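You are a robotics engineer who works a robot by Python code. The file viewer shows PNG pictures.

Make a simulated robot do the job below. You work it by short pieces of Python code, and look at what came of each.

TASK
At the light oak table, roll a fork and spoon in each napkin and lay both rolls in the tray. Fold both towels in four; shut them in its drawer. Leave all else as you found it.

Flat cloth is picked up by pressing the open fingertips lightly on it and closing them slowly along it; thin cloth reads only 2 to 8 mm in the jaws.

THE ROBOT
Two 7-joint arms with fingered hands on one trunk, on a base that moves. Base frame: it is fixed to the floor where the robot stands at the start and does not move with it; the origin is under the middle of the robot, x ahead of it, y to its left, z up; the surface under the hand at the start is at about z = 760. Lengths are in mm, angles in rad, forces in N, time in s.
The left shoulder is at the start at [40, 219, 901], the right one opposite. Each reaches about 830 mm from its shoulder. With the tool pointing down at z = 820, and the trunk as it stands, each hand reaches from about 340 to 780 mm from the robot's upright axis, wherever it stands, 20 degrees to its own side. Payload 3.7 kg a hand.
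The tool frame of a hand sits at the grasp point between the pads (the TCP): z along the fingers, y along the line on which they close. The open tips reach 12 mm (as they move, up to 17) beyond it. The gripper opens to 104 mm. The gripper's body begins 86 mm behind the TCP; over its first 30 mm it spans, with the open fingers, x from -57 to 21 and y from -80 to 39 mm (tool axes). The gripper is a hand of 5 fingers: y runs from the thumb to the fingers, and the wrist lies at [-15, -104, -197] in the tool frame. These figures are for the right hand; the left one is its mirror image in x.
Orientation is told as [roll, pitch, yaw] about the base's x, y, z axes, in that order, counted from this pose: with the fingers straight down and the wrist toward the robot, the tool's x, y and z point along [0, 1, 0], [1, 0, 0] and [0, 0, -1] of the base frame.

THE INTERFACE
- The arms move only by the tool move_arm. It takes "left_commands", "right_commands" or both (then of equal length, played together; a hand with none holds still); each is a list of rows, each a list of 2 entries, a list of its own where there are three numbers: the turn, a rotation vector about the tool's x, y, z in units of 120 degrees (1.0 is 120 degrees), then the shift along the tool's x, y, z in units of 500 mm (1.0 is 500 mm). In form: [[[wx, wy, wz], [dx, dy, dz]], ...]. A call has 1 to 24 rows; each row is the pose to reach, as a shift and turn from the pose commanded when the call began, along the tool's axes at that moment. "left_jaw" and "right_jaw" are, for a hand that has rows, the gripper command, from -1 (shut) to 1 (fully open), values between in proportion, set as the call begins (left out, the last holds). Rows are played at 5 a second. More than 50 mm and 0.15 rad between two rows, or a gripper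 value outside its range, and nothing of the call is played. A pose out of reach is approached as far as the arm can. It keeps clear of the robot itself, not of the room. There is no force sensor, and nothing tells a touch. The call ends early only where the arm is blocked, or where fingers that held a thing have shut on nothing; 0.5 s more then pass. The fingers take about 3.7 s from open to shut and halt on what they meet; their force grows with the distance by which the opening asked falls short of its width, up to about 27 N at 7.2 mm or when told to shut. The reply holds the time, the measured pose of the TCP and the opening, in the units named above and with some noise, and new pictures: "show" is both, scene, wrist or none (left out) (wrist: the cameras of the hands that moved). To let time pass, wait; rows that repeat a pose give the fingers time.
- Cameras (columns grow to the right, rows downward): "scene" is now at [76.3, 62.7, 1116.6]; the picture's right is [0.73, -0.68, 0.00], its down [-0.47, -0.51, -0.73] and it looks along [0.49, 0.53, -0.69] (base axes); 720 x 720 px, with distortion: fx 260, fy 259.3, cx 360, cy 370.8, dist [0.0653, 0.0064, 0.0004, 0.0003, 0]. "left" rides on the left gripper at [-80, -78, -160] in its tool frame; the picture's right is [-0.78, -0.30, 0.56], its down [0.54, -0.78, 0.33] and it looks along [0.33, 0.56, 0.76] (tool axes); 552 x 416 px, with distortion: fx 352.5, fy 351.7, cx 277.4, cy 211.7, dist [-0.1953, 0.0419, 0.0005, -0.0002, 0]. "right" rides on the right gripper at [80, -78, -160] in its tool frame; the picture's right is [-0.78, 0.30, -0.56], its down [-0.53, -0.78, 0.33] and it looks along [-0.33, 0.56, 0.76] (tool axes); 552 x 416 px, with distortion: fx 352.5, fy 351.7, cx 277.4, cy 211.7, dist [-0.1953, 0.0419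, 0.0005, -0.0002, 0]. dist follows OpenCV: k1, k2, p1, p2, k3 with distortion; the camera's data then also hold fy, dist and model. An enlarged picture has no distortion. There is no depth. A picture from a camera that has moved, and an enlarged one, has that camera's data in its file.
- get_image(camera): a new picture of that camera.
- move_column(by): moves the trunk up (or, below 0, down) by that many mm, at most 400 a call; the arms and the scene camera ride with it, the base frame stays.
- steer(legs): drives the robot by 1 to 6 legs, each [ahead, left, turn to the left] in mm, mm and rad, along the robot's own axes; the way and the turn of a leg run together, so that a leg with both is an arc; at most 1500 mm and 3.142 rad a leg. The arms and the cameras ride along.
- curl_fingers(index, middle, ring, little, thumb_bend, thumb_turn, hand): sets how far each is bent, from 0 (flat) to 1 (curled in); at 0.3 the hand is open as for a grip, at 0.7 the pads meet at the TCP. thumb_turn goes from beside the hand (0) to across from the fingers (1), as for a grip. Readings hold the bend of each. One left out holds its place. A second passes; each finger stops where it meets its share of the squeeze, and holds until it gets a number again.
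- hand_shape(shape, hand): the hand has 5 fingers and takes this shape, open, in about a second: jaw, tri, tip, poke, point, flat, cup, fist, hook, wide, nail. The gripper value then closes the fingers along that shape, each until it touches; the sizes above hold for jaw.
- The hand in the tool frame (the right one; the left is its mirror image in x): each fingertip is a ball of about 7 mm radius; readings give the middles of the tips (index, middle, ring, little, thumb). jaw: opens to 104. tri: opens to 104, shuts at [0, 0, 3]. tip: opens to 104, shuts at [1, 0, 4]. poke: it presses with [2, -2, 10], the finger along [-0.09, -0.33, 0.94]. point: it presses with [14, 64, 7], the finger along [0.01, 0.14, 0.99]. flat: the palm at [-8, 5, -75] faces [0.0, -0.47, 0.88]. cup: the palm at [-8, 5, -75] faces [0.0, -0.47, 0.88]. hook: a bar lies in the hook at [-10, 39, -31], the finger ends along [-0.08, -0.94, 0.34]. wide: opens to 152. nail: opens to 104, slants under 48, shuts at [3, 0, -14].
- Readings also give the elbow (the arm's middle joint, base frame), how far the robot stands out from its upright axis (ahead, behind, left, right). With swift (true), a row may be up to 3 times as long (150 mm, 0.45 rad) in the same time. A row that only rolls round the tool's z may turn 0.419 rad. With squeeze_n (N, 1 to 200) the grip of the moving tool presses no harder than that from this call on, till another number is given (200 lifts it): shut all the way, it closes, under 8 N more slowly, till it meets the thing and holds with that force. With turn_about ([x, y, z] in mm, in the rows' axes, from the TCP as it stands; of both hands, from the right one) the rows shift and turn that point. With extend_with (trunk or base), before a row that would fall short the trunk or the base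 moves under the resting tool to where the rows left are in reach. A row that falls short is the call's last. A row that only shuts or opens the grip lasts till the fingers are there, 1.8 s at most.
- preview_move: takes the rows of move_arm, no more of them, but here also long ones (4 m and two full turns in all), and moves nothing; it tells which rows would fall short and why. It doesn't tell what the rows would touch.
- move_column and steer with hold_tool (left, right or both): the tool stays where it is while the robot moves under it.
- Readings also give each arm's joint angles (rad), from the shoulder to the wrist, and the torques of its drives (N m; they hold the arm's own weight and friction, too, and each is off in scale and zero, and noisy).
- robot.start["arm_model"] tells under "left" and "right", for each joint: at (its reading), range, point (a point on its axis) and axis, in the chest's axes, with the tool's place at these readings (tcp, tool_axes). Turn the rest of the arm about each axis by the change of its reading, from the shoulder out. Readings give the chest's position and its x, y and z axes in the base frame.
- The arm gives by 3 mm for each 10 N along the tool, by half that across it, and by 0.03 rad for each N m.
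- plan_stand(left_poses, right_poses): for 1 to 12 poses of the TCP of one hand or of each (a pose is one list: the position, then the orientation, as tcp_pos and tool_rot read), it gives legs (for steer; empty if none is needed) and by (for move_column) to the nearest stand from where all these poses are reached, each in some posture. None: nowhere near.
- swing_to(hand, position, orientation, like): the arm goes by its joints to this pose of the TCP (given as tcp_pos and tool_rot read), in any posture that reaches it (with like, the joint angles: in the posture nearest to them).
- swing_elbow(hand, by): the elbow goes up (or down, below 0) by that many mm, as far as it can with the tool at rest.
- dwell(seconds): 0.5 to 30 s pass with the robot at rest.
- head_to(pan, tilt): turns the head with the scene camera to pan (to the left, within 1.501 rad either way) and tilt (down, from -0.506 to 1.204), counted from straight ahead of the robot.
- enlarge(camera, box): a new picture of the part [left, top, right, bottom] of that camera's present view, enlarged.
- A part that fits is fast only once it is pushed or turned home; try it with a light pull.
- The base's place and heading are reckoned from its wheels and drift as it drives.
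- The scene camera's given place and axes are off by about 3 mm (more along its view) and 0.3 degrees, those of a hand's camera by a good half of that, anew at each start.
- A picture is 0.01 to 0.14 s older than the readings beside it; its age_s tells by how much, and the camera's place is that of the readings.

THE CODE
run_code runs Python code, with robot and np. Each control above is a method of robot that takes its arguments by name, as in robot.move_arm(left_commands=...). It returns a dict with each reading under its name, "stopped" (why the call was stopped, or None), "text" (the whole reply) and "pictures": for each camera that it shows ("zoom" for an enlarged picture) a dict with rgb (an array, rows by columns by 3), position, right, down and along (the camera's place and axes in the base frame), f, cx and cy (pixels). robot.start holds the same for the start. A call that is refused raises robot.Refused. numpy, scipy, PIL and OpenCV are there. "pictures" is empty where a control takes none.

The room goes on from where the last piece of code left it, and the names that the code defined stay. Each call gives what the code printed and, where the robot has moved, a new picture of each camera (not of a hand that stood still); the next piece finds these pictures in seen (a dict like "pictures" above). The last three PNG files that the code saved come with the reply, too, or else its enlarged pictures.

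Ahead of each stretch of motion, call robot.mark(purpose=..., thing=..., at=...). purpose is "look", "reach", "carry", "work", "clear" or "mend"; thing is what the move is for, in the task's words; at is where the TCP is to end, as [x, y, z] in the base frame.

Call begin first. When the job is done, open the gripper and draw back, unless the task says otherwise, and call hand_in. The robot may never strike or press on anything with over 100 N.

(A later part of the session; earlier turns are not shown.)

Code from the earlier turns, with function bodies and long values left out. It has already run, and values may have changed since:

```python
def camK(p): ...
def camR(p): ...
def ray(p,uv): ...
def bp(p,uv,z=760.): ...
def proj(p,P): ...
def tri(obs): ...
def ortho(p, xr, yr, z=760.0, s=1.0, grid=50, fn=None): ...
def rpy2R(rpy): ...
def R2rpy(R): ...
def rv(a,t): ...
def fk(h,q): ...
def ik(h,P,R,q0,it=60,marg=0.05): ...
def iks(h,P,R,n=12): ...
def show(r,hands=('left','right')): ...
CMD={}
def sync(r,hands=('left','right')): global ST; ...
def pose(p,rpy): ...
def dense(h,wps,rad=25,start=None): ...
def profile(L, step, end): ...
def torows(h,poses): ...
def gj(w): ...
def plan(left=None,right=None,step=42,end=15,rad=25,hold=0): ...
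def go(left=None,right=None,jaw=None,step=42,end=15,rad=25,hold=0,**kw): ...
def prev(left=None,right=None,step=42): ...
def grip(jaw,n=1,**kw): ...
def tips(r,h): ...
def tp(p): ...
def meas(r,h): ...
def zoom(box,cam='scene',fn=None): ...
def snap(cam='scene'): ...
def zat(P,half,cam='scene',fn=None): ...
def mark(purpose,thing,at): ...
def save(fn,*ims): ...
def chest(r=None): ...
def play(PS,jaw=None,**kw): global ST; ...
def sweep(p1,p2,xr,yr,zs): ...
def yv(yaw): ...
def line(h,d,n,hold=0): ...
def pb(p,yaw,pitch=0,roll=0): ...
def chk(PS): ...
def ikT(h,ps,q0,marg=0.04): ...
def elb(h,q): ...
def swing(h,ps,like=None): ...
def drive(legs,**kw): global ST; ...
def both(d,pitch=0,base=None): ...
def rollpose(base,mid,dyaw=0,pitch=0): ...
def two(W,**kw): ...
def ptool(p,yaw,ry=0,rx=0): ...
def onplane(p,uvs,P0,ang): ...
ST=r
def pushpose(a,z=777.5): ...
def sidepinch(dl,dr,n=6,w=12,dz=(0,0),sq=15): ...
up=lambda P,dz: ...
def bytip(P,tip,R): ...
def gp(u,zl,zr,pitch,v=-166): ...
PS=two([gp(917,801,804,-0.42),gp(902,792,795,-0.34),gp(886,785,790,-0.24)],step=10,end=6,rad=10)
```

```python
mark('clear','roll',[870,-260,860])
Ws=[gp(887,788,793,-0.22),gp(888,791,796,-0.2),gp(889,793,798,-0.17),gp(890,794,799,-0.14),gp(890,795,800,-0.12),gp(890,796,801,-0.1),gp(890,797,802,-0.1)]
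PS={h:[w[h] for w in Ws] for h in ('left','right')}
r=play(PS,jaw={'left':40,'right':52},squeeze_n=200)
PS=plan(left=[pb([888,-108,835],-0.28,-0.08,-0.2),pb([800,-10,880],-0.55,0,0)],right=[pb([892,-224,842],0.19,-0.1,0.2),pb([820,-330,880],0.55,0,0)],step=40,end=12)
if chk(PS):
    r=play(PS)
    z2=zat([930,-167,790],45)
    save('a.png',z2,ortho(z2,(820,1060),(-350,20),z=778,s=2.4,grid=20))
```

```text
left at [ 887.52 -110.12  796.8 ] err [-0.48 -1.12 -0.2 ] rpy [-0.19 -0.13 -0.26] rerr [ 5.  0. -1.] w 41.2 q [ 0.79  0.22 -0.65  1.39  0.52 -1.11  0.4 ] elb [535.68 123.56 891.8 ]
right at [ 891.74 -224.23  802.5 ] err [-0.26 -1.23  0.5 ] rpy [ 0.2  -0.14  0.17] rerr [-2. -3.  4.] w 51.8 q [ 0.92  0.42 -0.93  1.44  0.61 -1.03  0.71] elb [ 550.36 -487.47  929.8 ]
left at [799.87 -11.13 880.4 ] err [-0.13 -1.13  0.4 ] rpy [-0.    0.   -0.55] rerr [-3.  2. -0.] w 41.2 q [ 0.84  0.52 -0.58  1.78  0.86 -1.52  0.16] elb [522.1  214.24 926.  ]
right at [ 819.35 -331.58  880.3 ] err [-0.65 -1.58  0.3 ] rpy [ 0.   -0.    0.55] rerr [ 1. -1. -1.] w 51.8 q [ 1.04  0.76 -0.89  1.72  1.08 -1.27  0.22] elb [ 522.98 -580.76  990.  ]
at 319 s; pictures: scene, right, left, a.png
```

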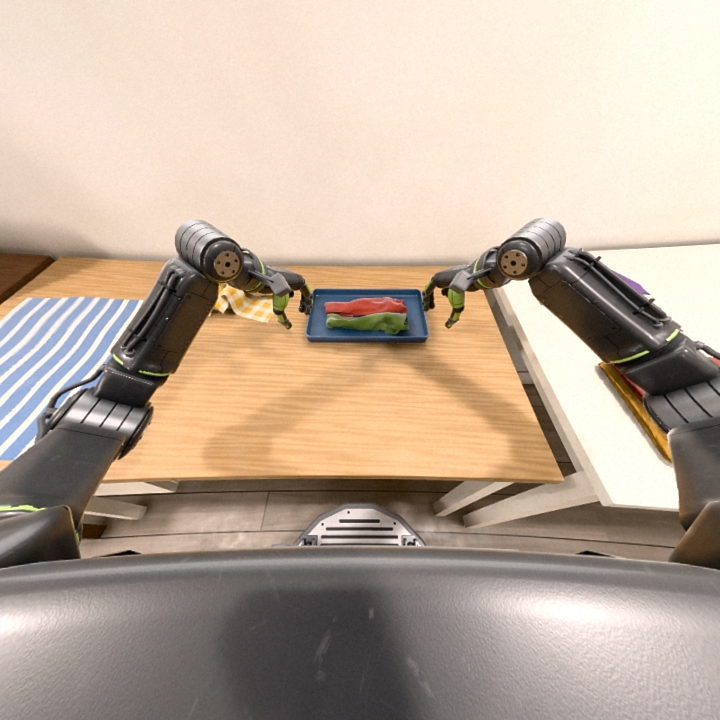

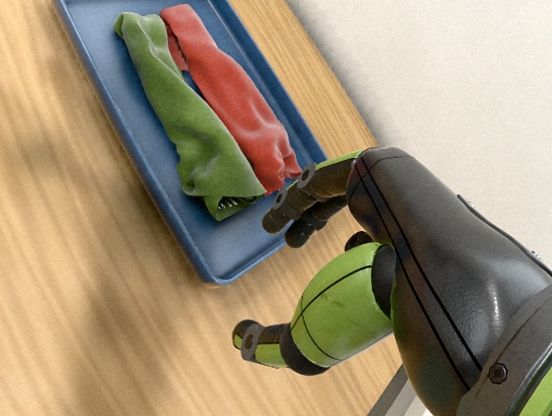

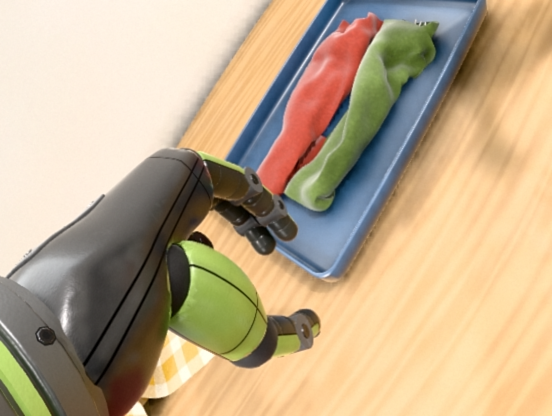

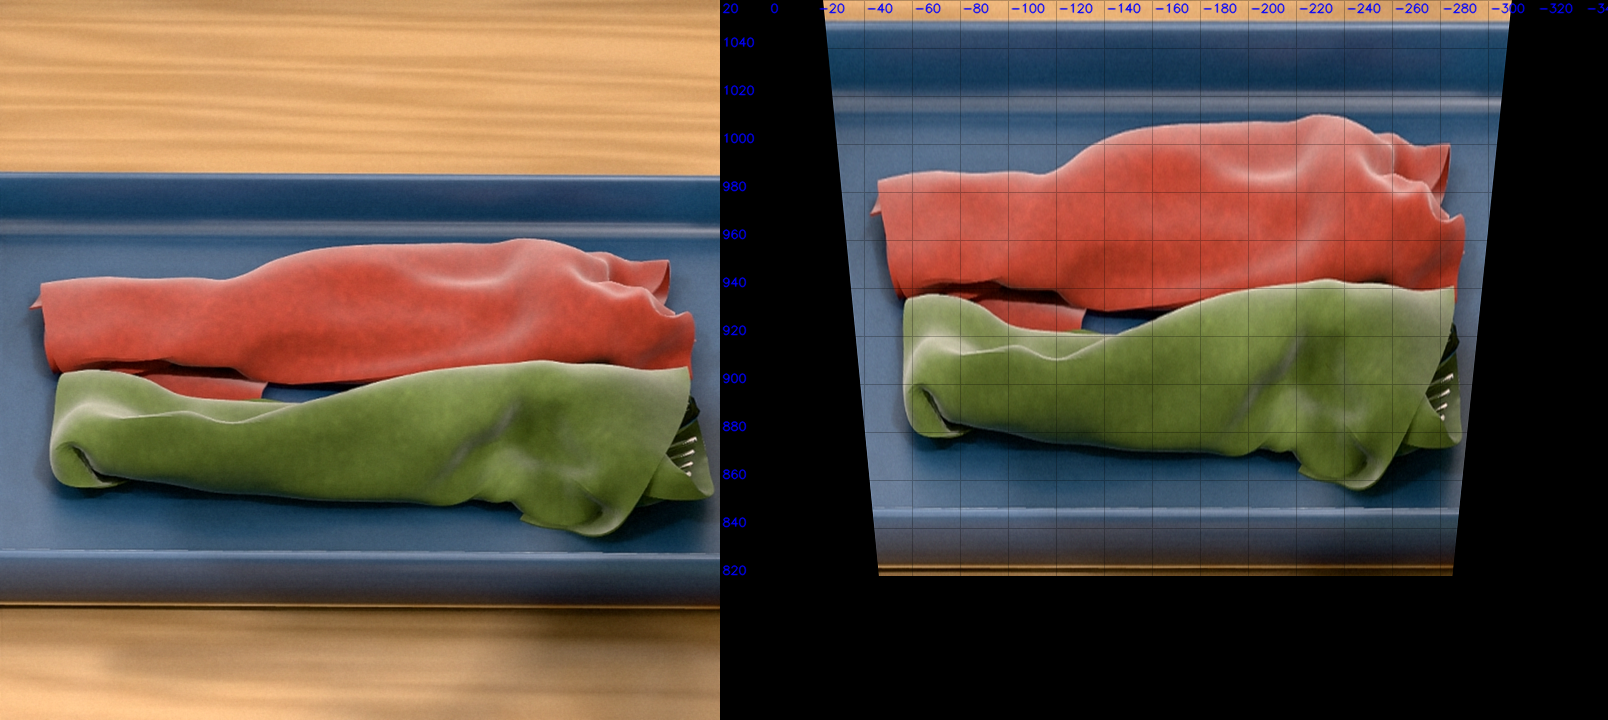

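```python
mark('reach','yellow towel',[820,45,880])
r=drive([[0,375,0]]); sync(ST)
z2=zat([1020,210,790],55)
save('a.png',z2,ortho(z2,(880,1200),(20,400),z=772,s=2.2,grid=20))
```

```text
None base [257.31 206.31   0.  ] hd 0.0069999999999999785 chest [ 265.14  208.14 1099.6 ] {'left': array([ 7.81, -3.59, -0.1 ]), 'right': array([ 5.16, -3.57,  0.3 ])} 41.2 51.8
at 322 s; pictures: scene, right, left, a.png
```

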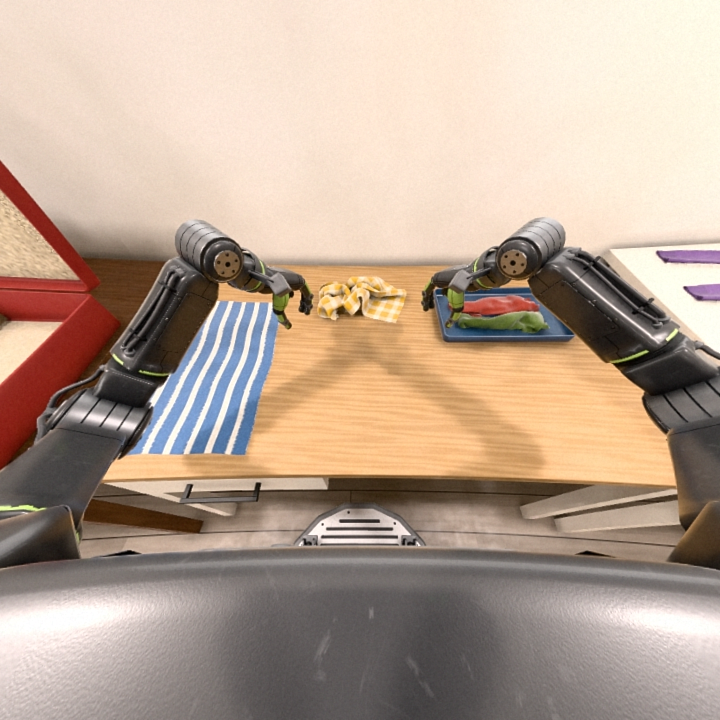

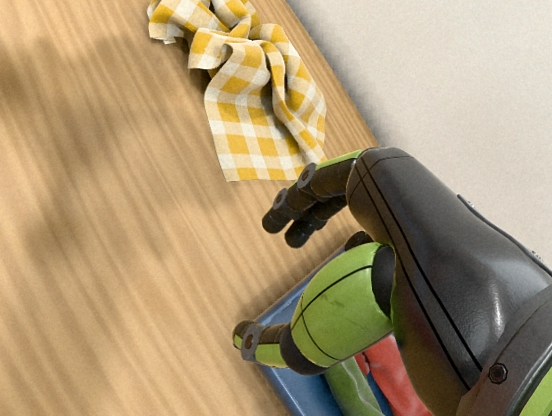

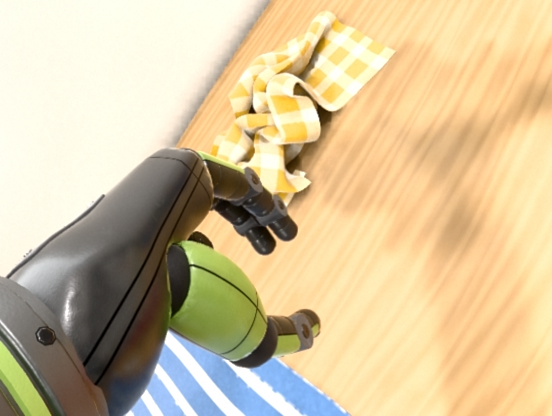

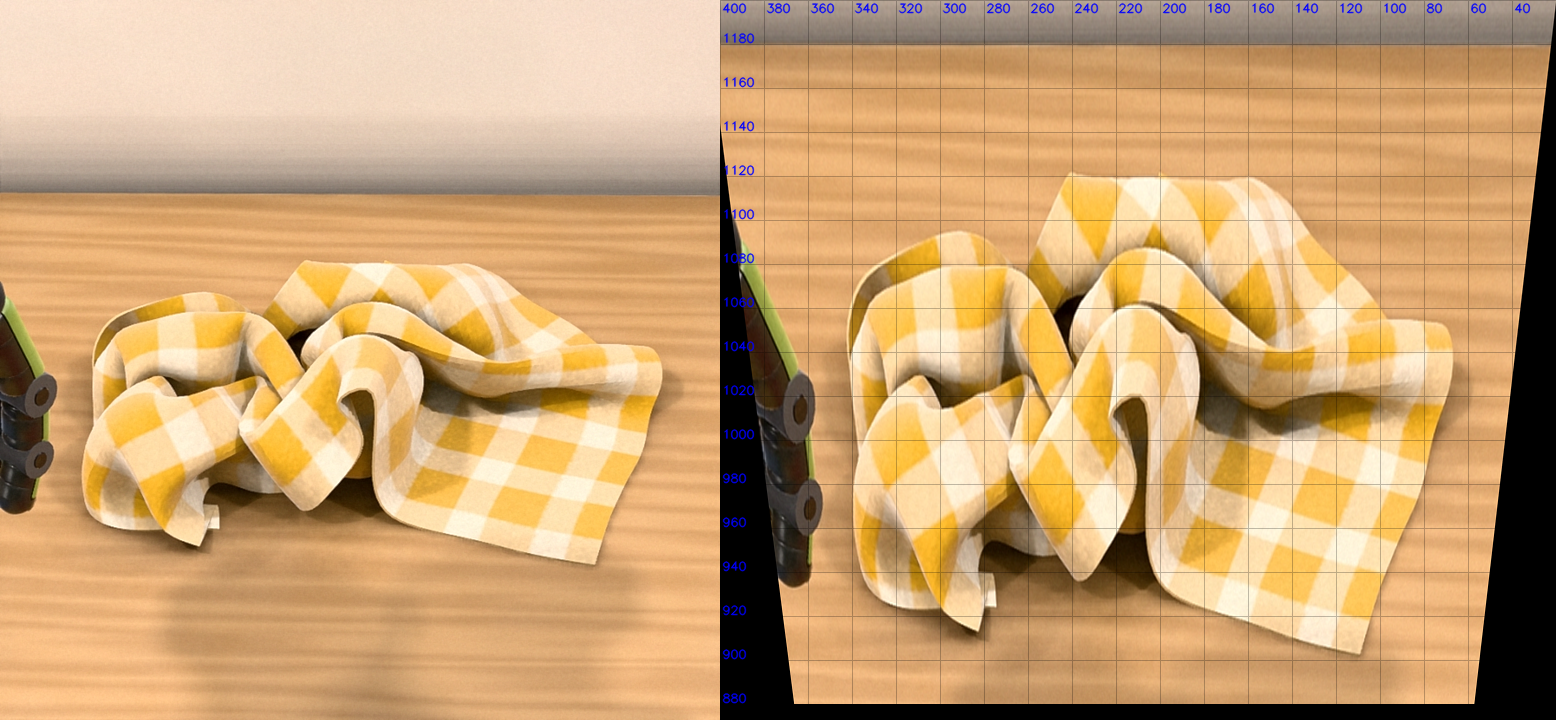

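```python
z3=zoom([310,280,358,328]); zl=zoom([200,60,340,220],'left'); zr=zoom([130,0,290,120],'right')
save('a.png',z3);save('b.png',zl,zr)
```

```text
at 322 s; pictures: a.png, b.png
```

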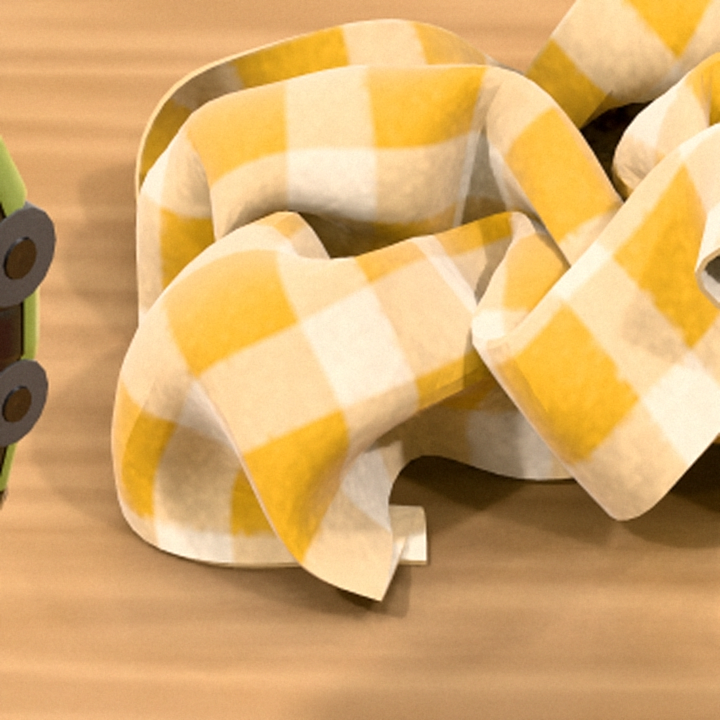

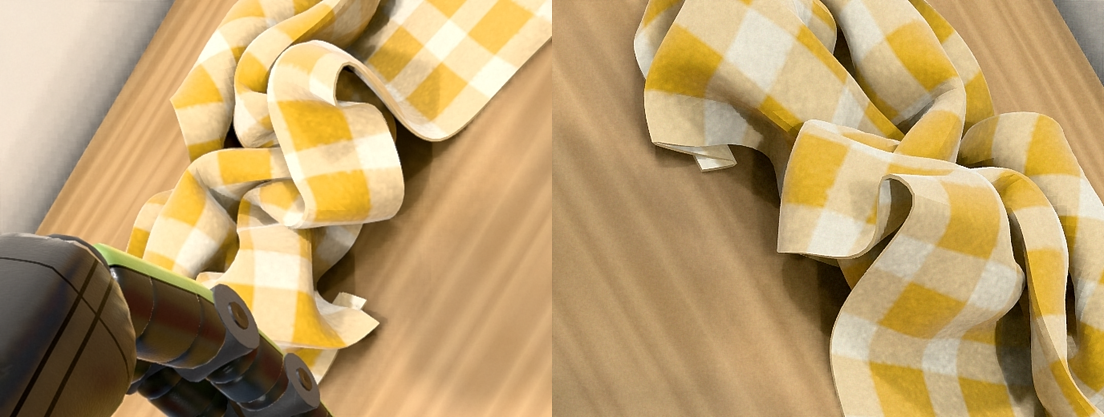

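```python
print('tip',tri([(z3,(381,600)),(zl,(379,322))]),tri([(z3,(381,600)),(zr,(100,143))]))
print('sq near corner',tri([(z3,(427,563)),(zl,(367,300))]),tri([(z3,(427,563)),(zr,(150,170))]))
print('sq far corner',tri([(z3,(425,507)),(zr,(184,164))]), tri([(z3,(425,507)),(zl,(341,292))]))
pl=snap('left');pr=snap('right')
print('right corner',tri([(z2,(595,564)),(pr,(227,181))]),bp(pr,(227,181),764),bp(z2,(595,564),767))
print('hump tip',tri([(z3,(622,519)),(zr,(226,252))]))
print('lobe',tri([(z3,(292,212)),(zl,(198,277))]))
z4=zoom([322,305,346,329]); zr4=zoom([140,20,200,65],'right'); zl4=zoom([265,160,325,205],'left')
save('a.png',z4);save('b.png',zl4,zr4)
```

```text
tip (array([888.9 , 281.82, 791.14]), [3.8369390975522544, 3.836939097552309]) (array([907.7 , 281.71, 776.33]), [1.0067536895721965, 1.0067536895722355])
sq near corner (array([905.46, 274.72, 784.15]), [4.305089482370974, 4.305089482370937]) (array([923.66, 274.23, 771.31]), [0.7062691092929153, 0.7062691092931274])
sq far corner (array([937.84, 275.24, 772.3 ]), [1.0476313566654976, 1.0476313566656152]) (array([919.2 , 275.88, 784.78]), [4.883241203874122, 4.8832412038742214])
right corner (array([899.58, 110.02, 776.02]), [0.6752288731278072, 0.6752288731280132]) [908.98 112.7  764.  ] [908.04 108.04 767.  ]
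hump tip (array([929.66, 236.34, 777.07]), [0.9017186144428267, 0.9017186144426375])
lobe (array([962.29, 300.2 , 817.09]), [6.166082238613786, 6.166082238613822])
at 322 s; pictures: a.png, b.png
```

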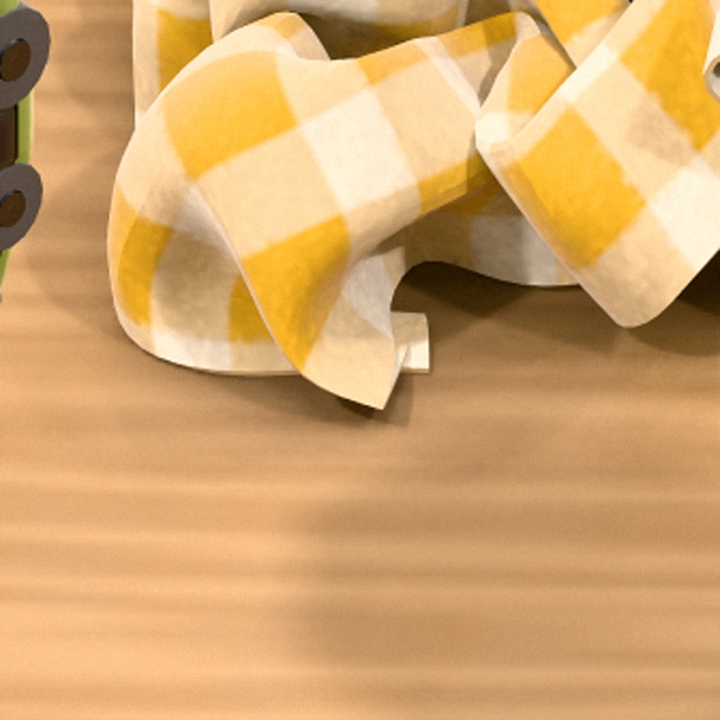

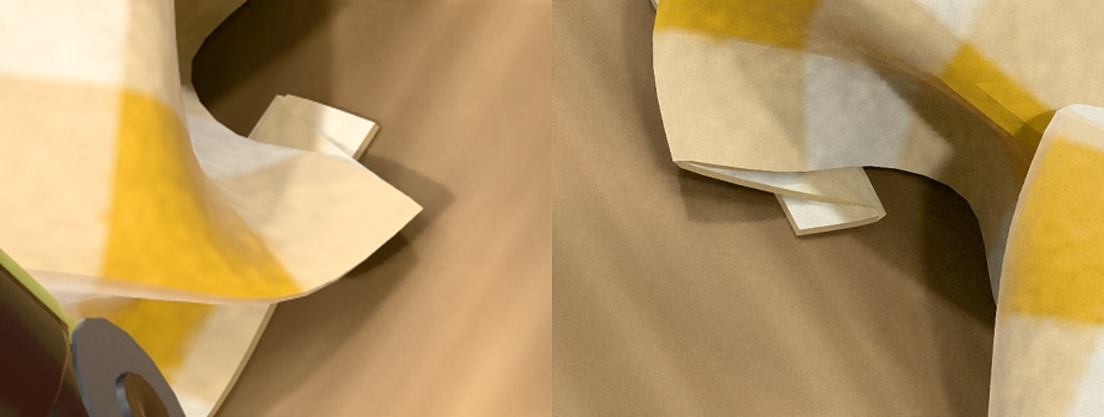

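```python
th46=[0,-30.5,2.4]
RLy=ptool([0,0,0],-1.42,0.3,-0.06)[1]; RRy=ptool([0,0,0],1.28,-0.3,-0.067)[1]
L2=bytip([923,319,767],th46,RLy); R2=bytip([922.5,120,770.5],th46,RRy)
mark('reach','yellow towel',R2[0])
PS=plan(left=[up(L2,60),up(L2,12)],right=[up(R2,55),up(R2,12)],step=36,end=8,rad=30)
print(len(PS['left']))
if chk(PS):
    r=play(PS,jaw={'left':46,'right':46})
    print(tips(ST,'left')[[0,1,4]],tips(ST,'right')[[0,1,4]])
    zr=zoom([120,130,400,416],'right');zl=zoom([150,130,430,416],'left')
    z2=zat([940,210,790],50)
    save('a.png',z2);save('b.png',zl,zr)
```

```text
12
left at [926.67 288.11 784.7 ] err [ 0.35 -0.75  1.66] rpy [ 0.31 -0.05 -1.43] rerr [ 4. -5.  3.] w 44.8 q [ 1.05  0.19 -0.69  0.8   1.22 -1.14 -1.31] elb [582.11 475.22 958.8 ]
right at [930.2  149.06 787.7 ] err [ 0.28 -0.32  0.96] rpy [-0.3  -0.07  1.3 ] rerr [ 3. -2. -3.] w 44.8 q [ 1.1   0.26 -0.96  0.91  1.31 -0.95 -1.02] elb [587.14 -75.98 969.9 ]
[[923.41 257.3  780.2 ]
 [939.21 259.9  784.61]
 [924.02 319.52 779.84]] [[932.01 180.22 782.97]
 [947.5  175.09 788.11]
 [922.67 118.85 783.98]]
at 326 s; pictures: scene, right, left, a.png, b.png
```

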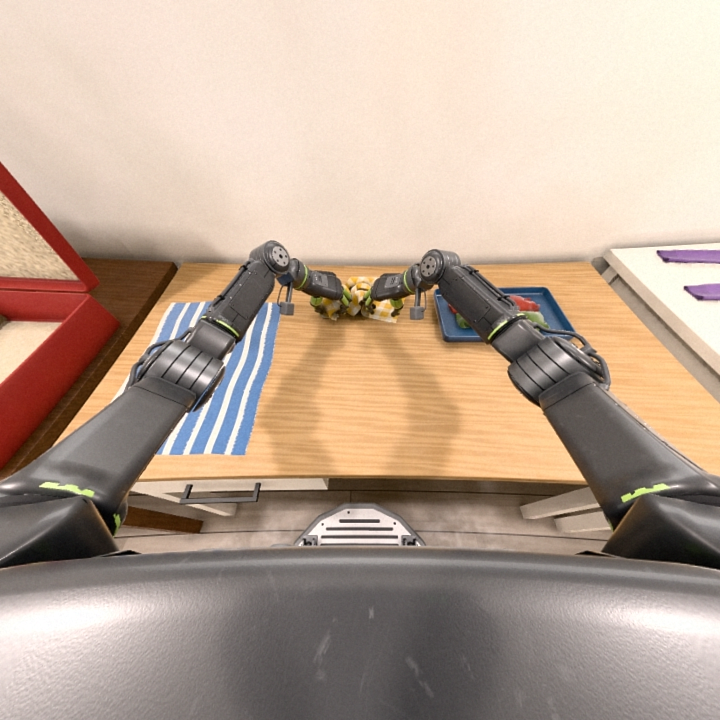

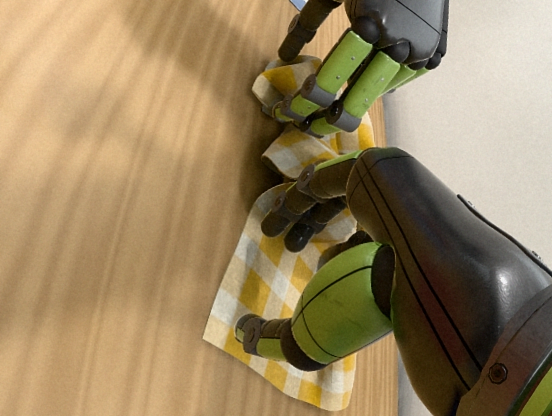

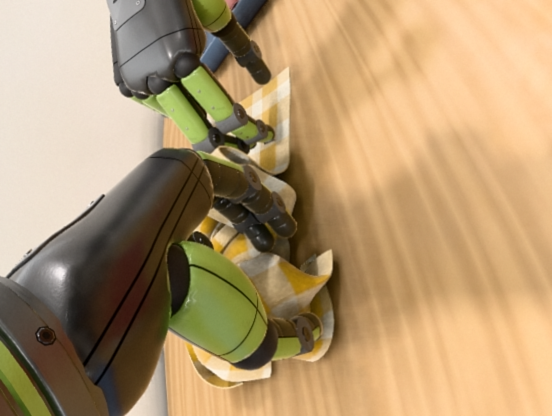

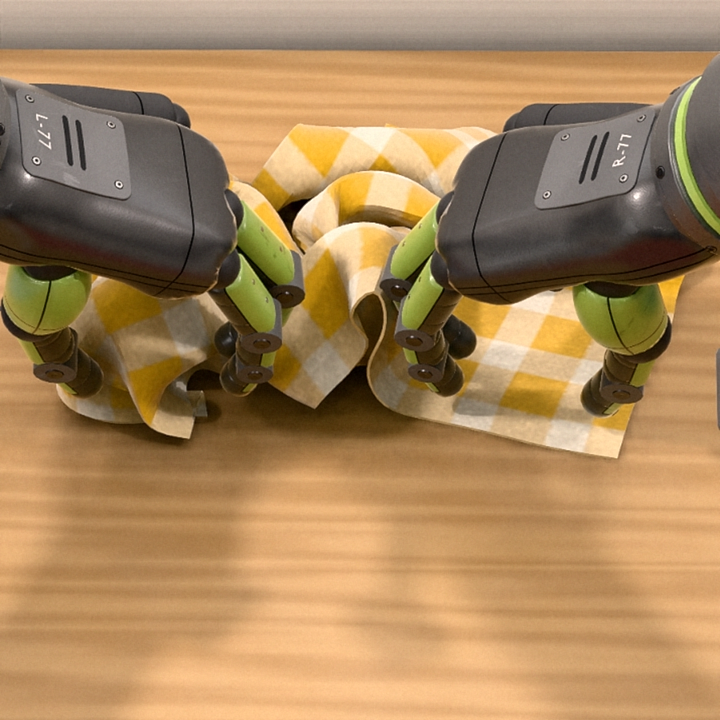

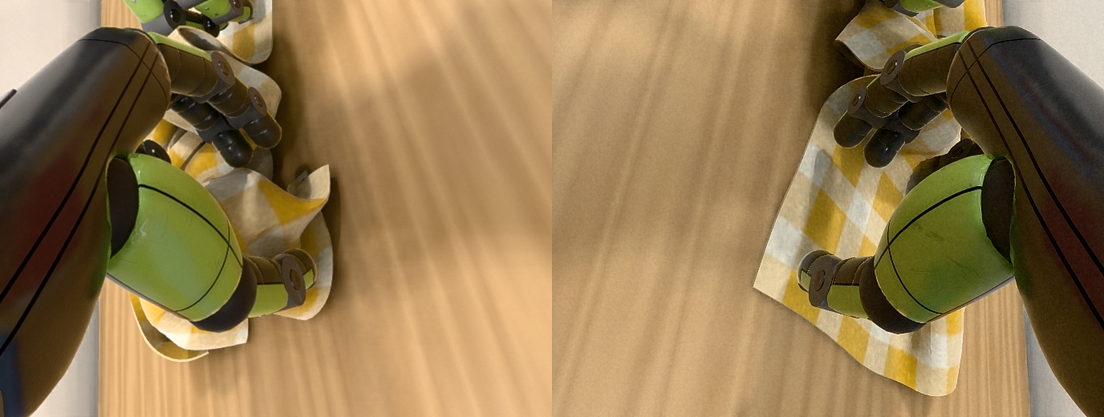

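```python
L2=bytip([920,318,766],th46,RLy); R2=bytip([920.5,120,770],th46,RRy)
PS={'left':[up(L2,5),up(L2,1),L2],'right':[up(R2,5),up(R2,1),R2]}
r=play(PS)
print(tips(ST,'left')[[0,1,4]],tips(ST,'right')[[0,1,4]])
```

```text
left at [923.62 287.23 771.4 ] err [ 0.3  -0.63  1.36] rpy [ 0.31 -0.05 -1.43] rerr [ 4. -5.  3.] w 44.8 q [ 1.03  0.18 -0.68  0.79  1.22 -1.11 -1.32] elb [578.84 474.97 953.1 ]
right at [928.35 149.52 777.7 ] err [0.42 0.14 3.46] rpy [-0.3  -0.07  1.3 ] rerr [ 3. -2. -3.] w 44.8 q [ 1.09  0.26 -0.96  0.9   1.31 -0.93 -1.03] elb [584.45 -74.28 966.  ]
[[920.36 256.41 766.9 ]
 [936.16 259.02 771.31]
 [920.97 318.64 766.54]] [[930.16 180.68 772.97]
 [945.65 175.55 778.11]
 [920.82 119.31 773.98]]
at 326 s; pictures: scene, right, left
```

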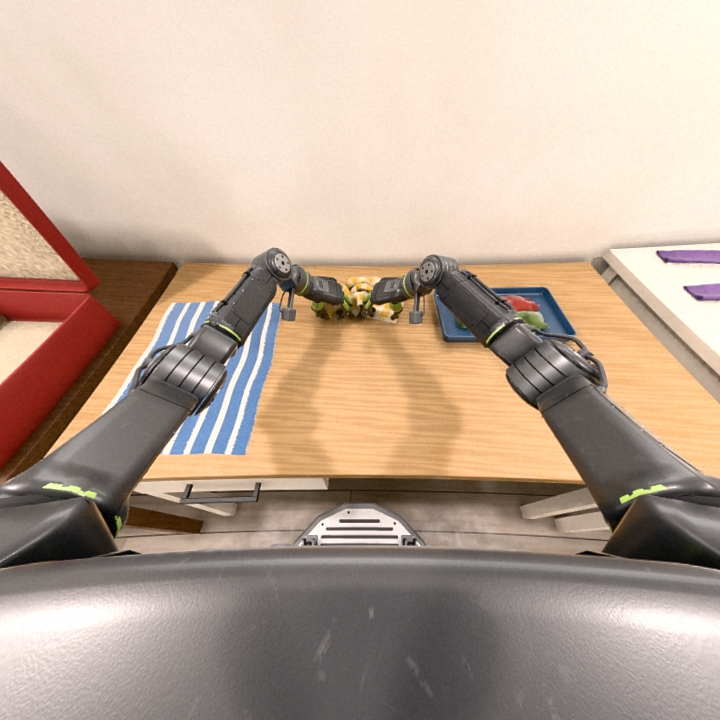

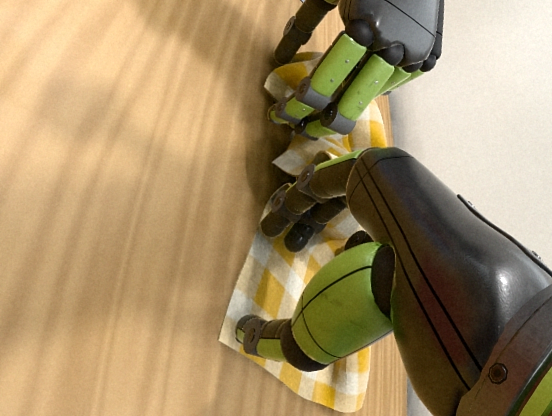

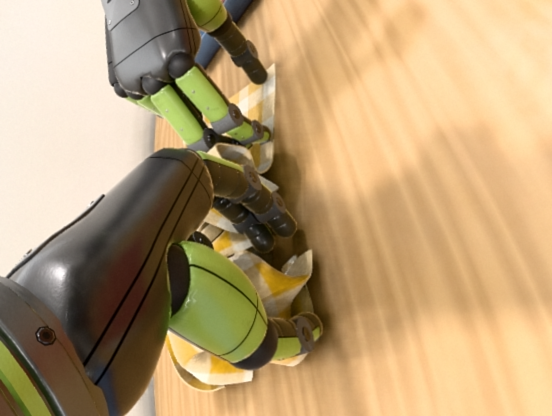

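```python
mark('work','yellow towel',CMD['right'][0])
r=sidepinch(0,0,dz=(-1.8,0.3))
print(tips(ST,'left')[[0,1,4]],tips(ST,'right')[[0,1,4]])
zr=zoom([120,130,400,416],'right');zl=zoom([150,130,430,416],'left')
z2=zat([940,210,790],50)
save('a.png',z2);save('b.png',zl,zr)
```

```text
left at [924.04 287.37 769.5 ] err [ 0.72 -0.49  1.26] rpy [ 0.3  -0.05 -1.43] rerr [ 3. -2.  3.] w 13.2 q [ 1.03  0.18 -0.68  0.79  1.22 -1.11 -1.33] elb [578.9  473.96 952.  ]
right at [928.52 149.29 776.3 ] err [ 0.59 -0.08  1.76] rpy [-0.3  -0.07  1.3 ] rerr [ 5. -3. -3.] w 11.8 q [ 1.08  0.26 -0.96  0.9   1.31 -0.93 -1.03] elb [584.37 -74.17 964.9 ]
[[918.52 276.17 765.26]
 [934.4  280.04 770.47]
 [923.6  297.42 767.66]] [[924.77 161.56 771.01]
 [940.02 156.4  775.87]
 [926.59 142.9  774.22]]
at 328 s; pictures: scene, right, left, a.png, b.png
```

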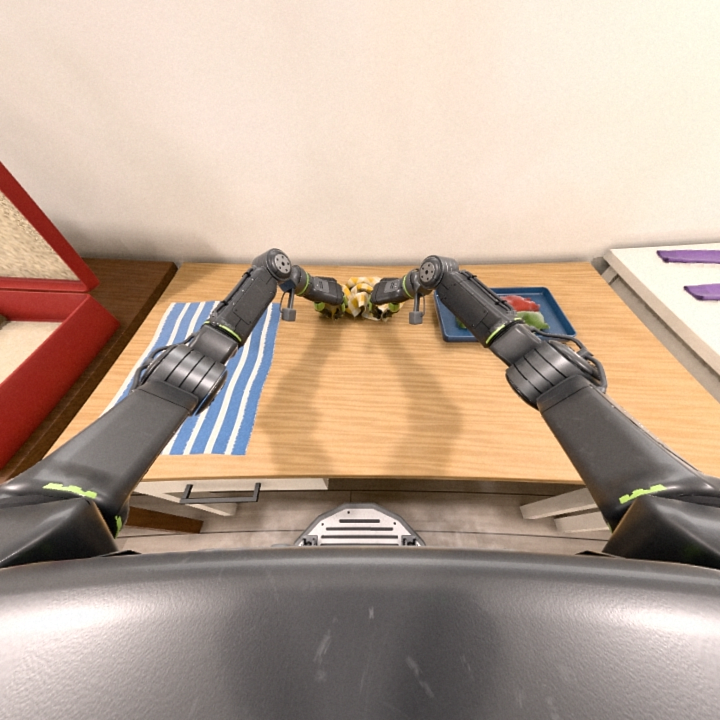

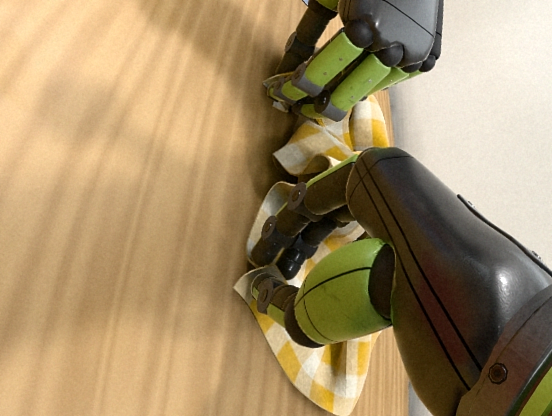

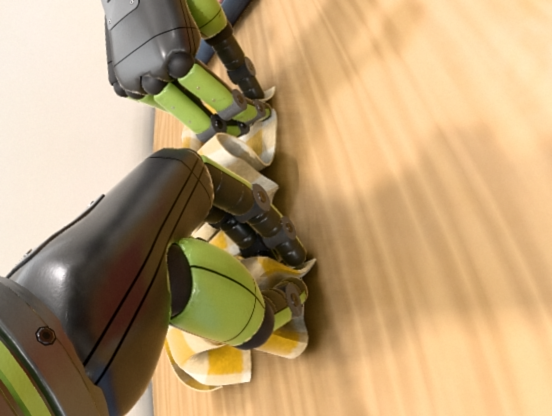

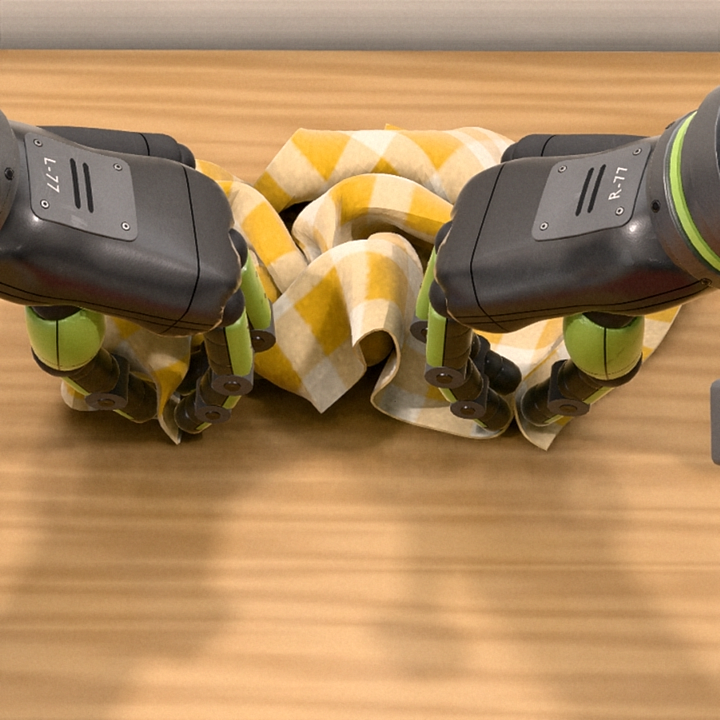

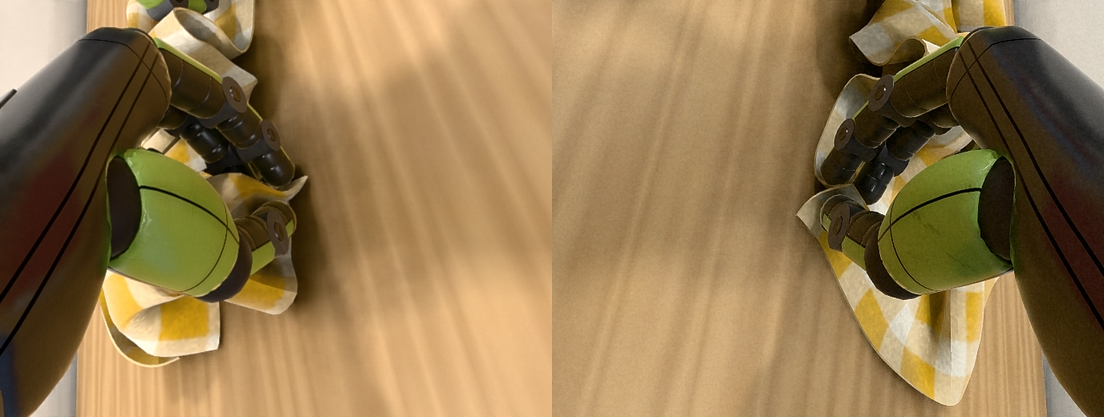

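```python
r=grip({'left':0,'right':0},squeeze_n=16)
mark('work','yellow towel',[720,40,960])
PS=plan(left=[ptool([915,292,810],-1.43,0.3),pb([720,335,960],-1.45,-0.45)],right=[ptool([918,143,816],1.32,-0.3),pb([720,45,965],1.45,-0.45)],step=32,end=10)
print(len(PS['left']))
if chk(PS):
    r=play(PS)
    z2=zat([800,190,860],100)
    save('a.png',z2)
```

```text
left at [924.21 287.14 770.3 ] err [ 0.89 -0.71  2.06] rpy [ 0.31 -0.06 -1.44] rerr [ 2. -5.  3.] w 7.6 q [ 1.03  0.18 -0.68  0.79  1.22 -1.11 -1.33] elb [578.9  473.96 952.  ]
right at [928.53 149.39 777.  ] err [0.61 0.02 2.46] rpy [-0.3  -0.07  1.3 ] rerr [ 5. -3. -3.] w 7.3 q [ 1.08  0.26 -0.96  0.9   1.31 -0.93 -1.03] elb [584.37 -74.17 964.9 ]
12
left at [719.8  334.33 960.8 ] err [-0.2  -0.67  0.8 ] rpy [ 0.45 -0.05 -1.46] rerr [1. 2. 1.] w 1.4 q [ 0.89  0.7  -0.53  2.11  1.28 -1.46 -0.58] elb [503.38 625.98 956.  ]
right at [719.89  44.08 965.3 ] err [-0.11 -0.92  0.3 ] rpy [-0.44 -0.05  1.46] rerr [-3.  5. -3.] w 1.4 q [ 1.05  1.   -0.77  2.1   1.5  -1.2  -0.62] elb [ 470.77 -270.44 1023.  ]
at 332 s; pictures: scene, right, left, a.png
```

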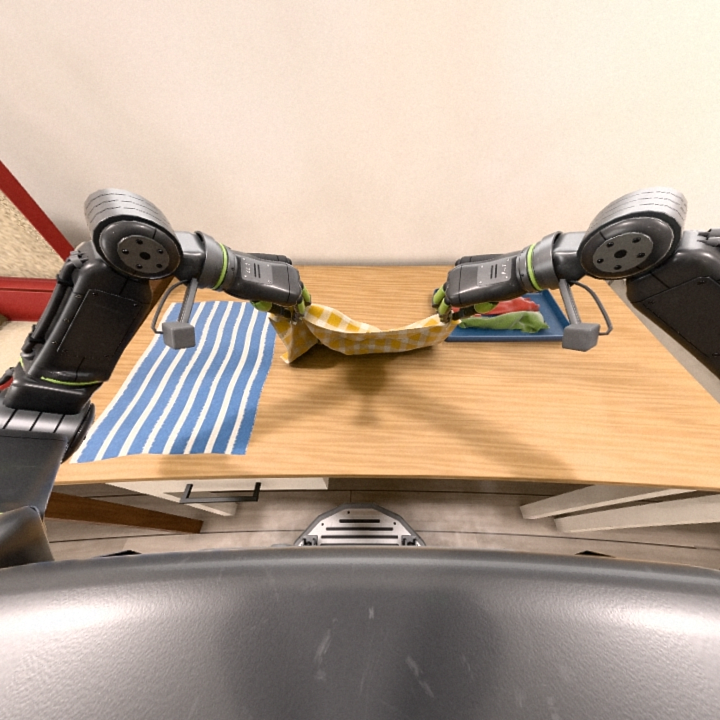

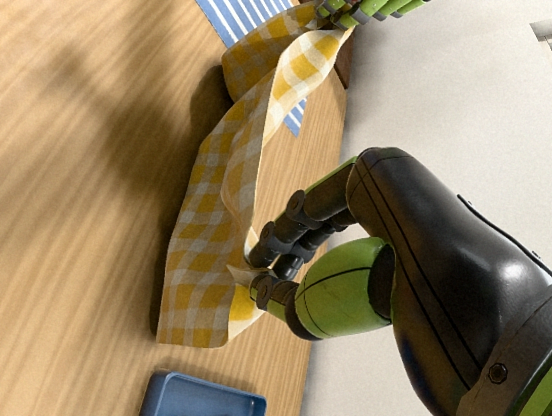

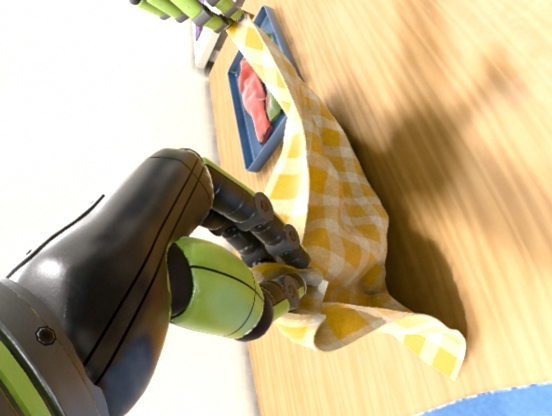

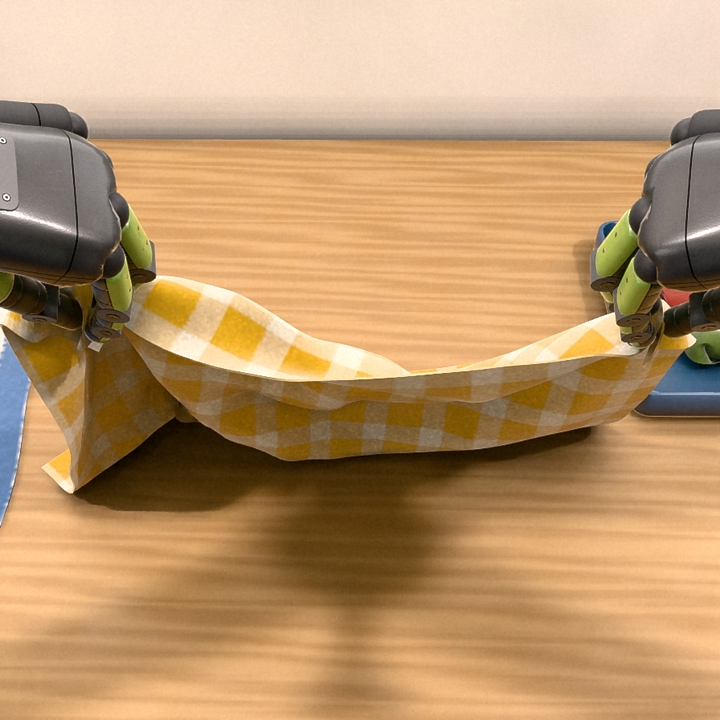

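```python
mark('work','yellow towel',[700,20,1130])
PS=plan(left=[pb([700,330,1125],-1.45,-0.5)],right=[pb([700,25,1130],1.45,-0.5)],step=30,end=10)
print(len(PS['left']))
if chk(PS):
    r=play(PS)
    z2=zat([700,180,980],140)
    save('a.png',z2)
```

```text
8
left at [ 699.89  329.96 1125.5 ] err [-0.11 -0.04  0.5 ] rpy [ 0.49 -0.06 -1.46] rerr [-1.  3.  1.] w 1.4 q [ 1.35  0.59 -0.48  2.    1.49 -1.74 -0.39] elb [ 565.95  597.77 1059.2 ]
right at [ 700.03   24.25 1130.3 ] err [ 0.03 -0.75  0.3 ] rpy [-0.5  -0.06  1.46] rerr [-1. -2. -1.] w 1.4 q [ 1.46  0.94 -0.65  1.97  1.74 -1.52 -0.54] elb [ 503.87 -257.73 1093.9 ]
at 335 s; pictures: scene, right, left, a.png
```

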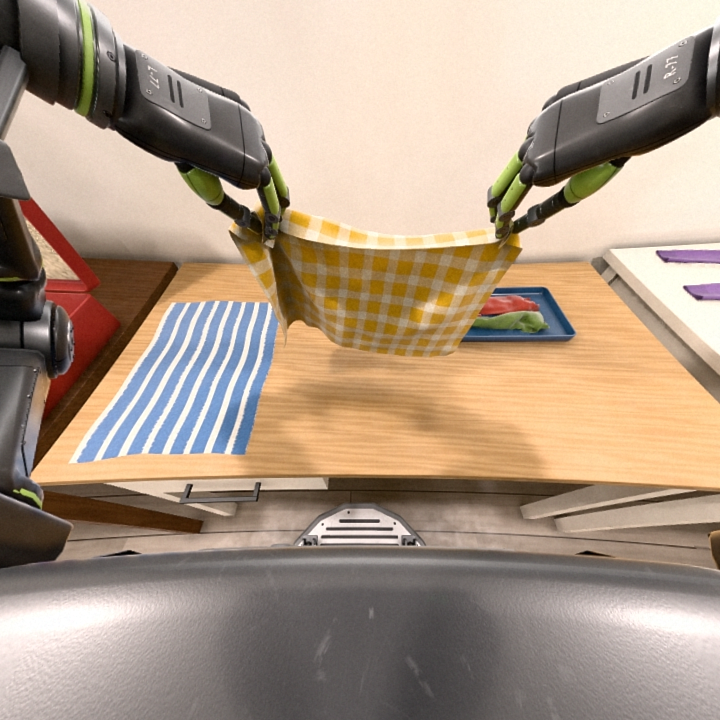

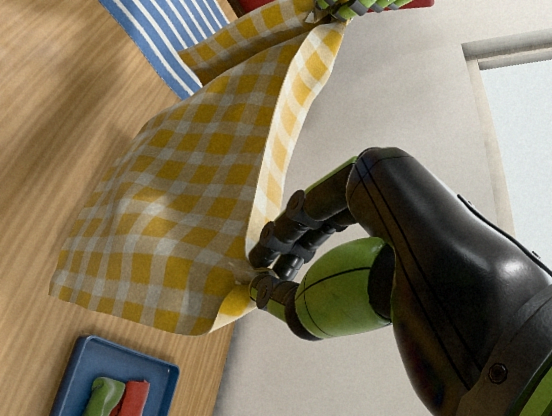

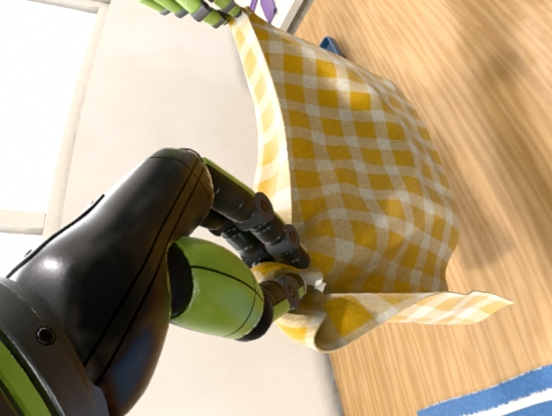

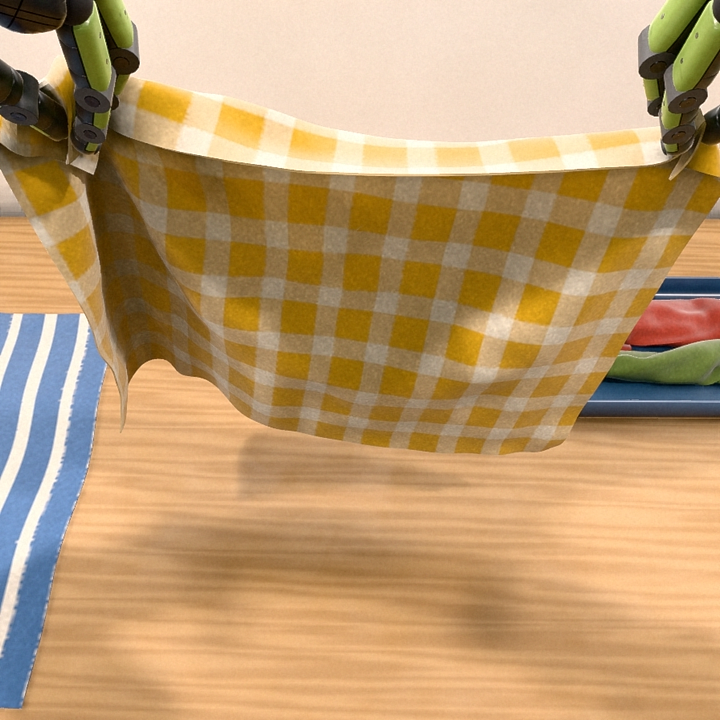

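```python
pl=snap('left');pr=snap('right')
print('BR',tri([(z2,(563,445)),(pr,(50,293))]))
print('BL',tri([(z2,(122,433)),(pl,(513,302))]),tri([(z2,(122,433)),(pr,(180,52))]))
print('fold bottom',tri([(z2,(160,360)),(pl,(447,290))]), tri([(z2,(160,360)),(pr,(203,85))]))
zl=zoom([240,230,360,370],'left'); z5=zoom([220,195,310,285])
save('a.png',z5,zl)
```

```text
BR (array([721.06,   6.92, 860.17]), [1.7039094898821208, 1.70390948988189])
BL (array([698.61, 362.01, 896.2 ]), [1.186532772765057, 1.186532772764858]) (array([698.15, 360.73, 900.07]), [1.2549661810231207, 1.254966181023292])
fold bottom (array([735.9 , 330.79, 935.7 ]), [2.395164757613137, 2.3951647576132484]) (array([747.52, 332.64, 924.02]), [2.5969719779461276, 2.5969719779460294])
at 337 s; pictures: a.png
```

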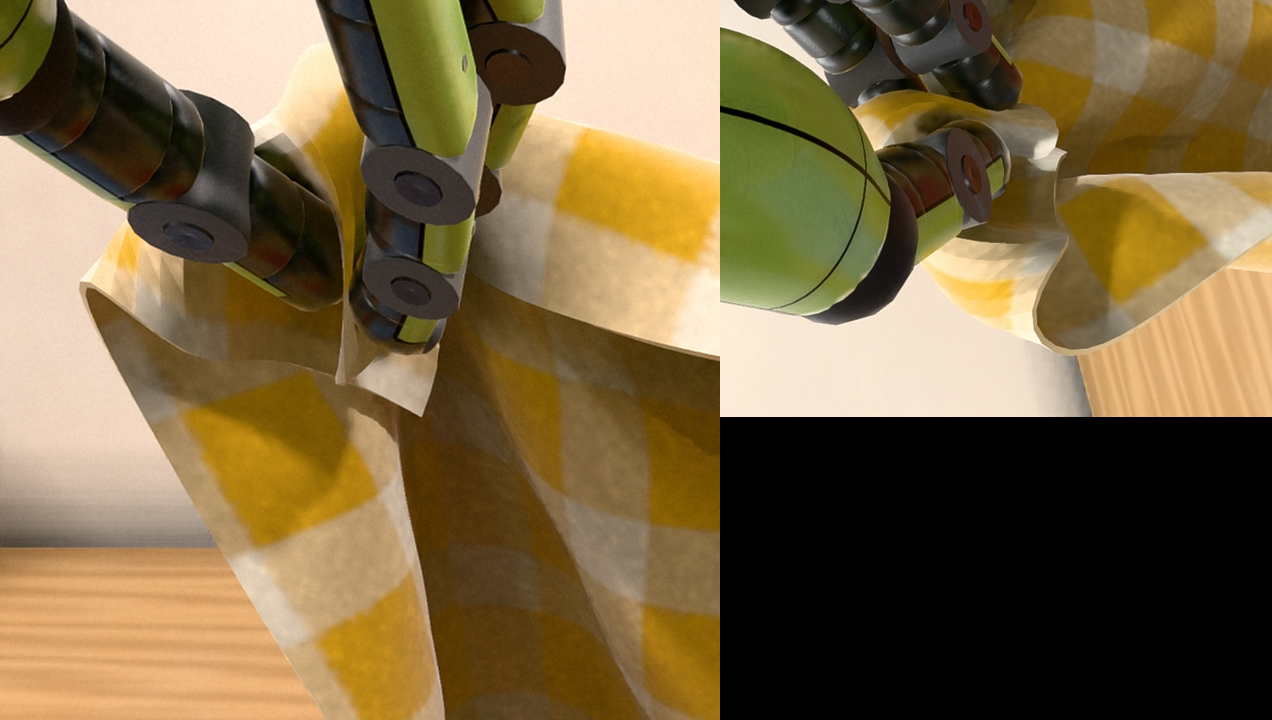

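```python
def yp(u,z,v,pitch,du=0,sep=305,yaw=1.45):
    return {'left':pb([u+du,v+sep/2,z-4],-yaw,pitch),'right':pb([u,v-sep/2,z],yaw,pitch)}
mark('work','yellow towel',[525,5,783])
PS=two([yp(820,1105,195,-0.5),yp(860,1060,197,-0.5,5),yp(815,1005,197,-0.48,15),yp(680,890,180,-0.35,28),yp(570,805,162,-0.22,32),yp(528,783,158,-0.15,32)],step=34,end=10,rad=30)
print(len(PS['left']))
if chk(PS):
    r=play(PS)
    z2=zat([650,180,770],120)
    save('a.png',z2,ortho(z2,(470,880),(-80,480),z=768,s=1.6))
```

```text
21
left at [559.92 309.9  779.5 ] err [-0.08 -0.6   0.5 ] rpy [ 0.15 -0.02 -1.45] rerr [-1.  1.  4.] w 1.4 q [ 0.3   0.83 -0.67  2.39  1.02 -1.24 -0.44] elb [380.73 652.15 889.9 ]
right at [526.94   5.62 784.1 ] err [-1.06  0.12  1.1 ] rpy [-0.15 -0.02  1.45] rerr [ 4. -1.  2.] w 0.0 q [ 0.43  1.49 -0.96  2.44  1.38 -0.65 -0.67] elb [ 333.81 -325.77 1066.9 ]
at 342 s; pictures: scene, right, left, a.png
```

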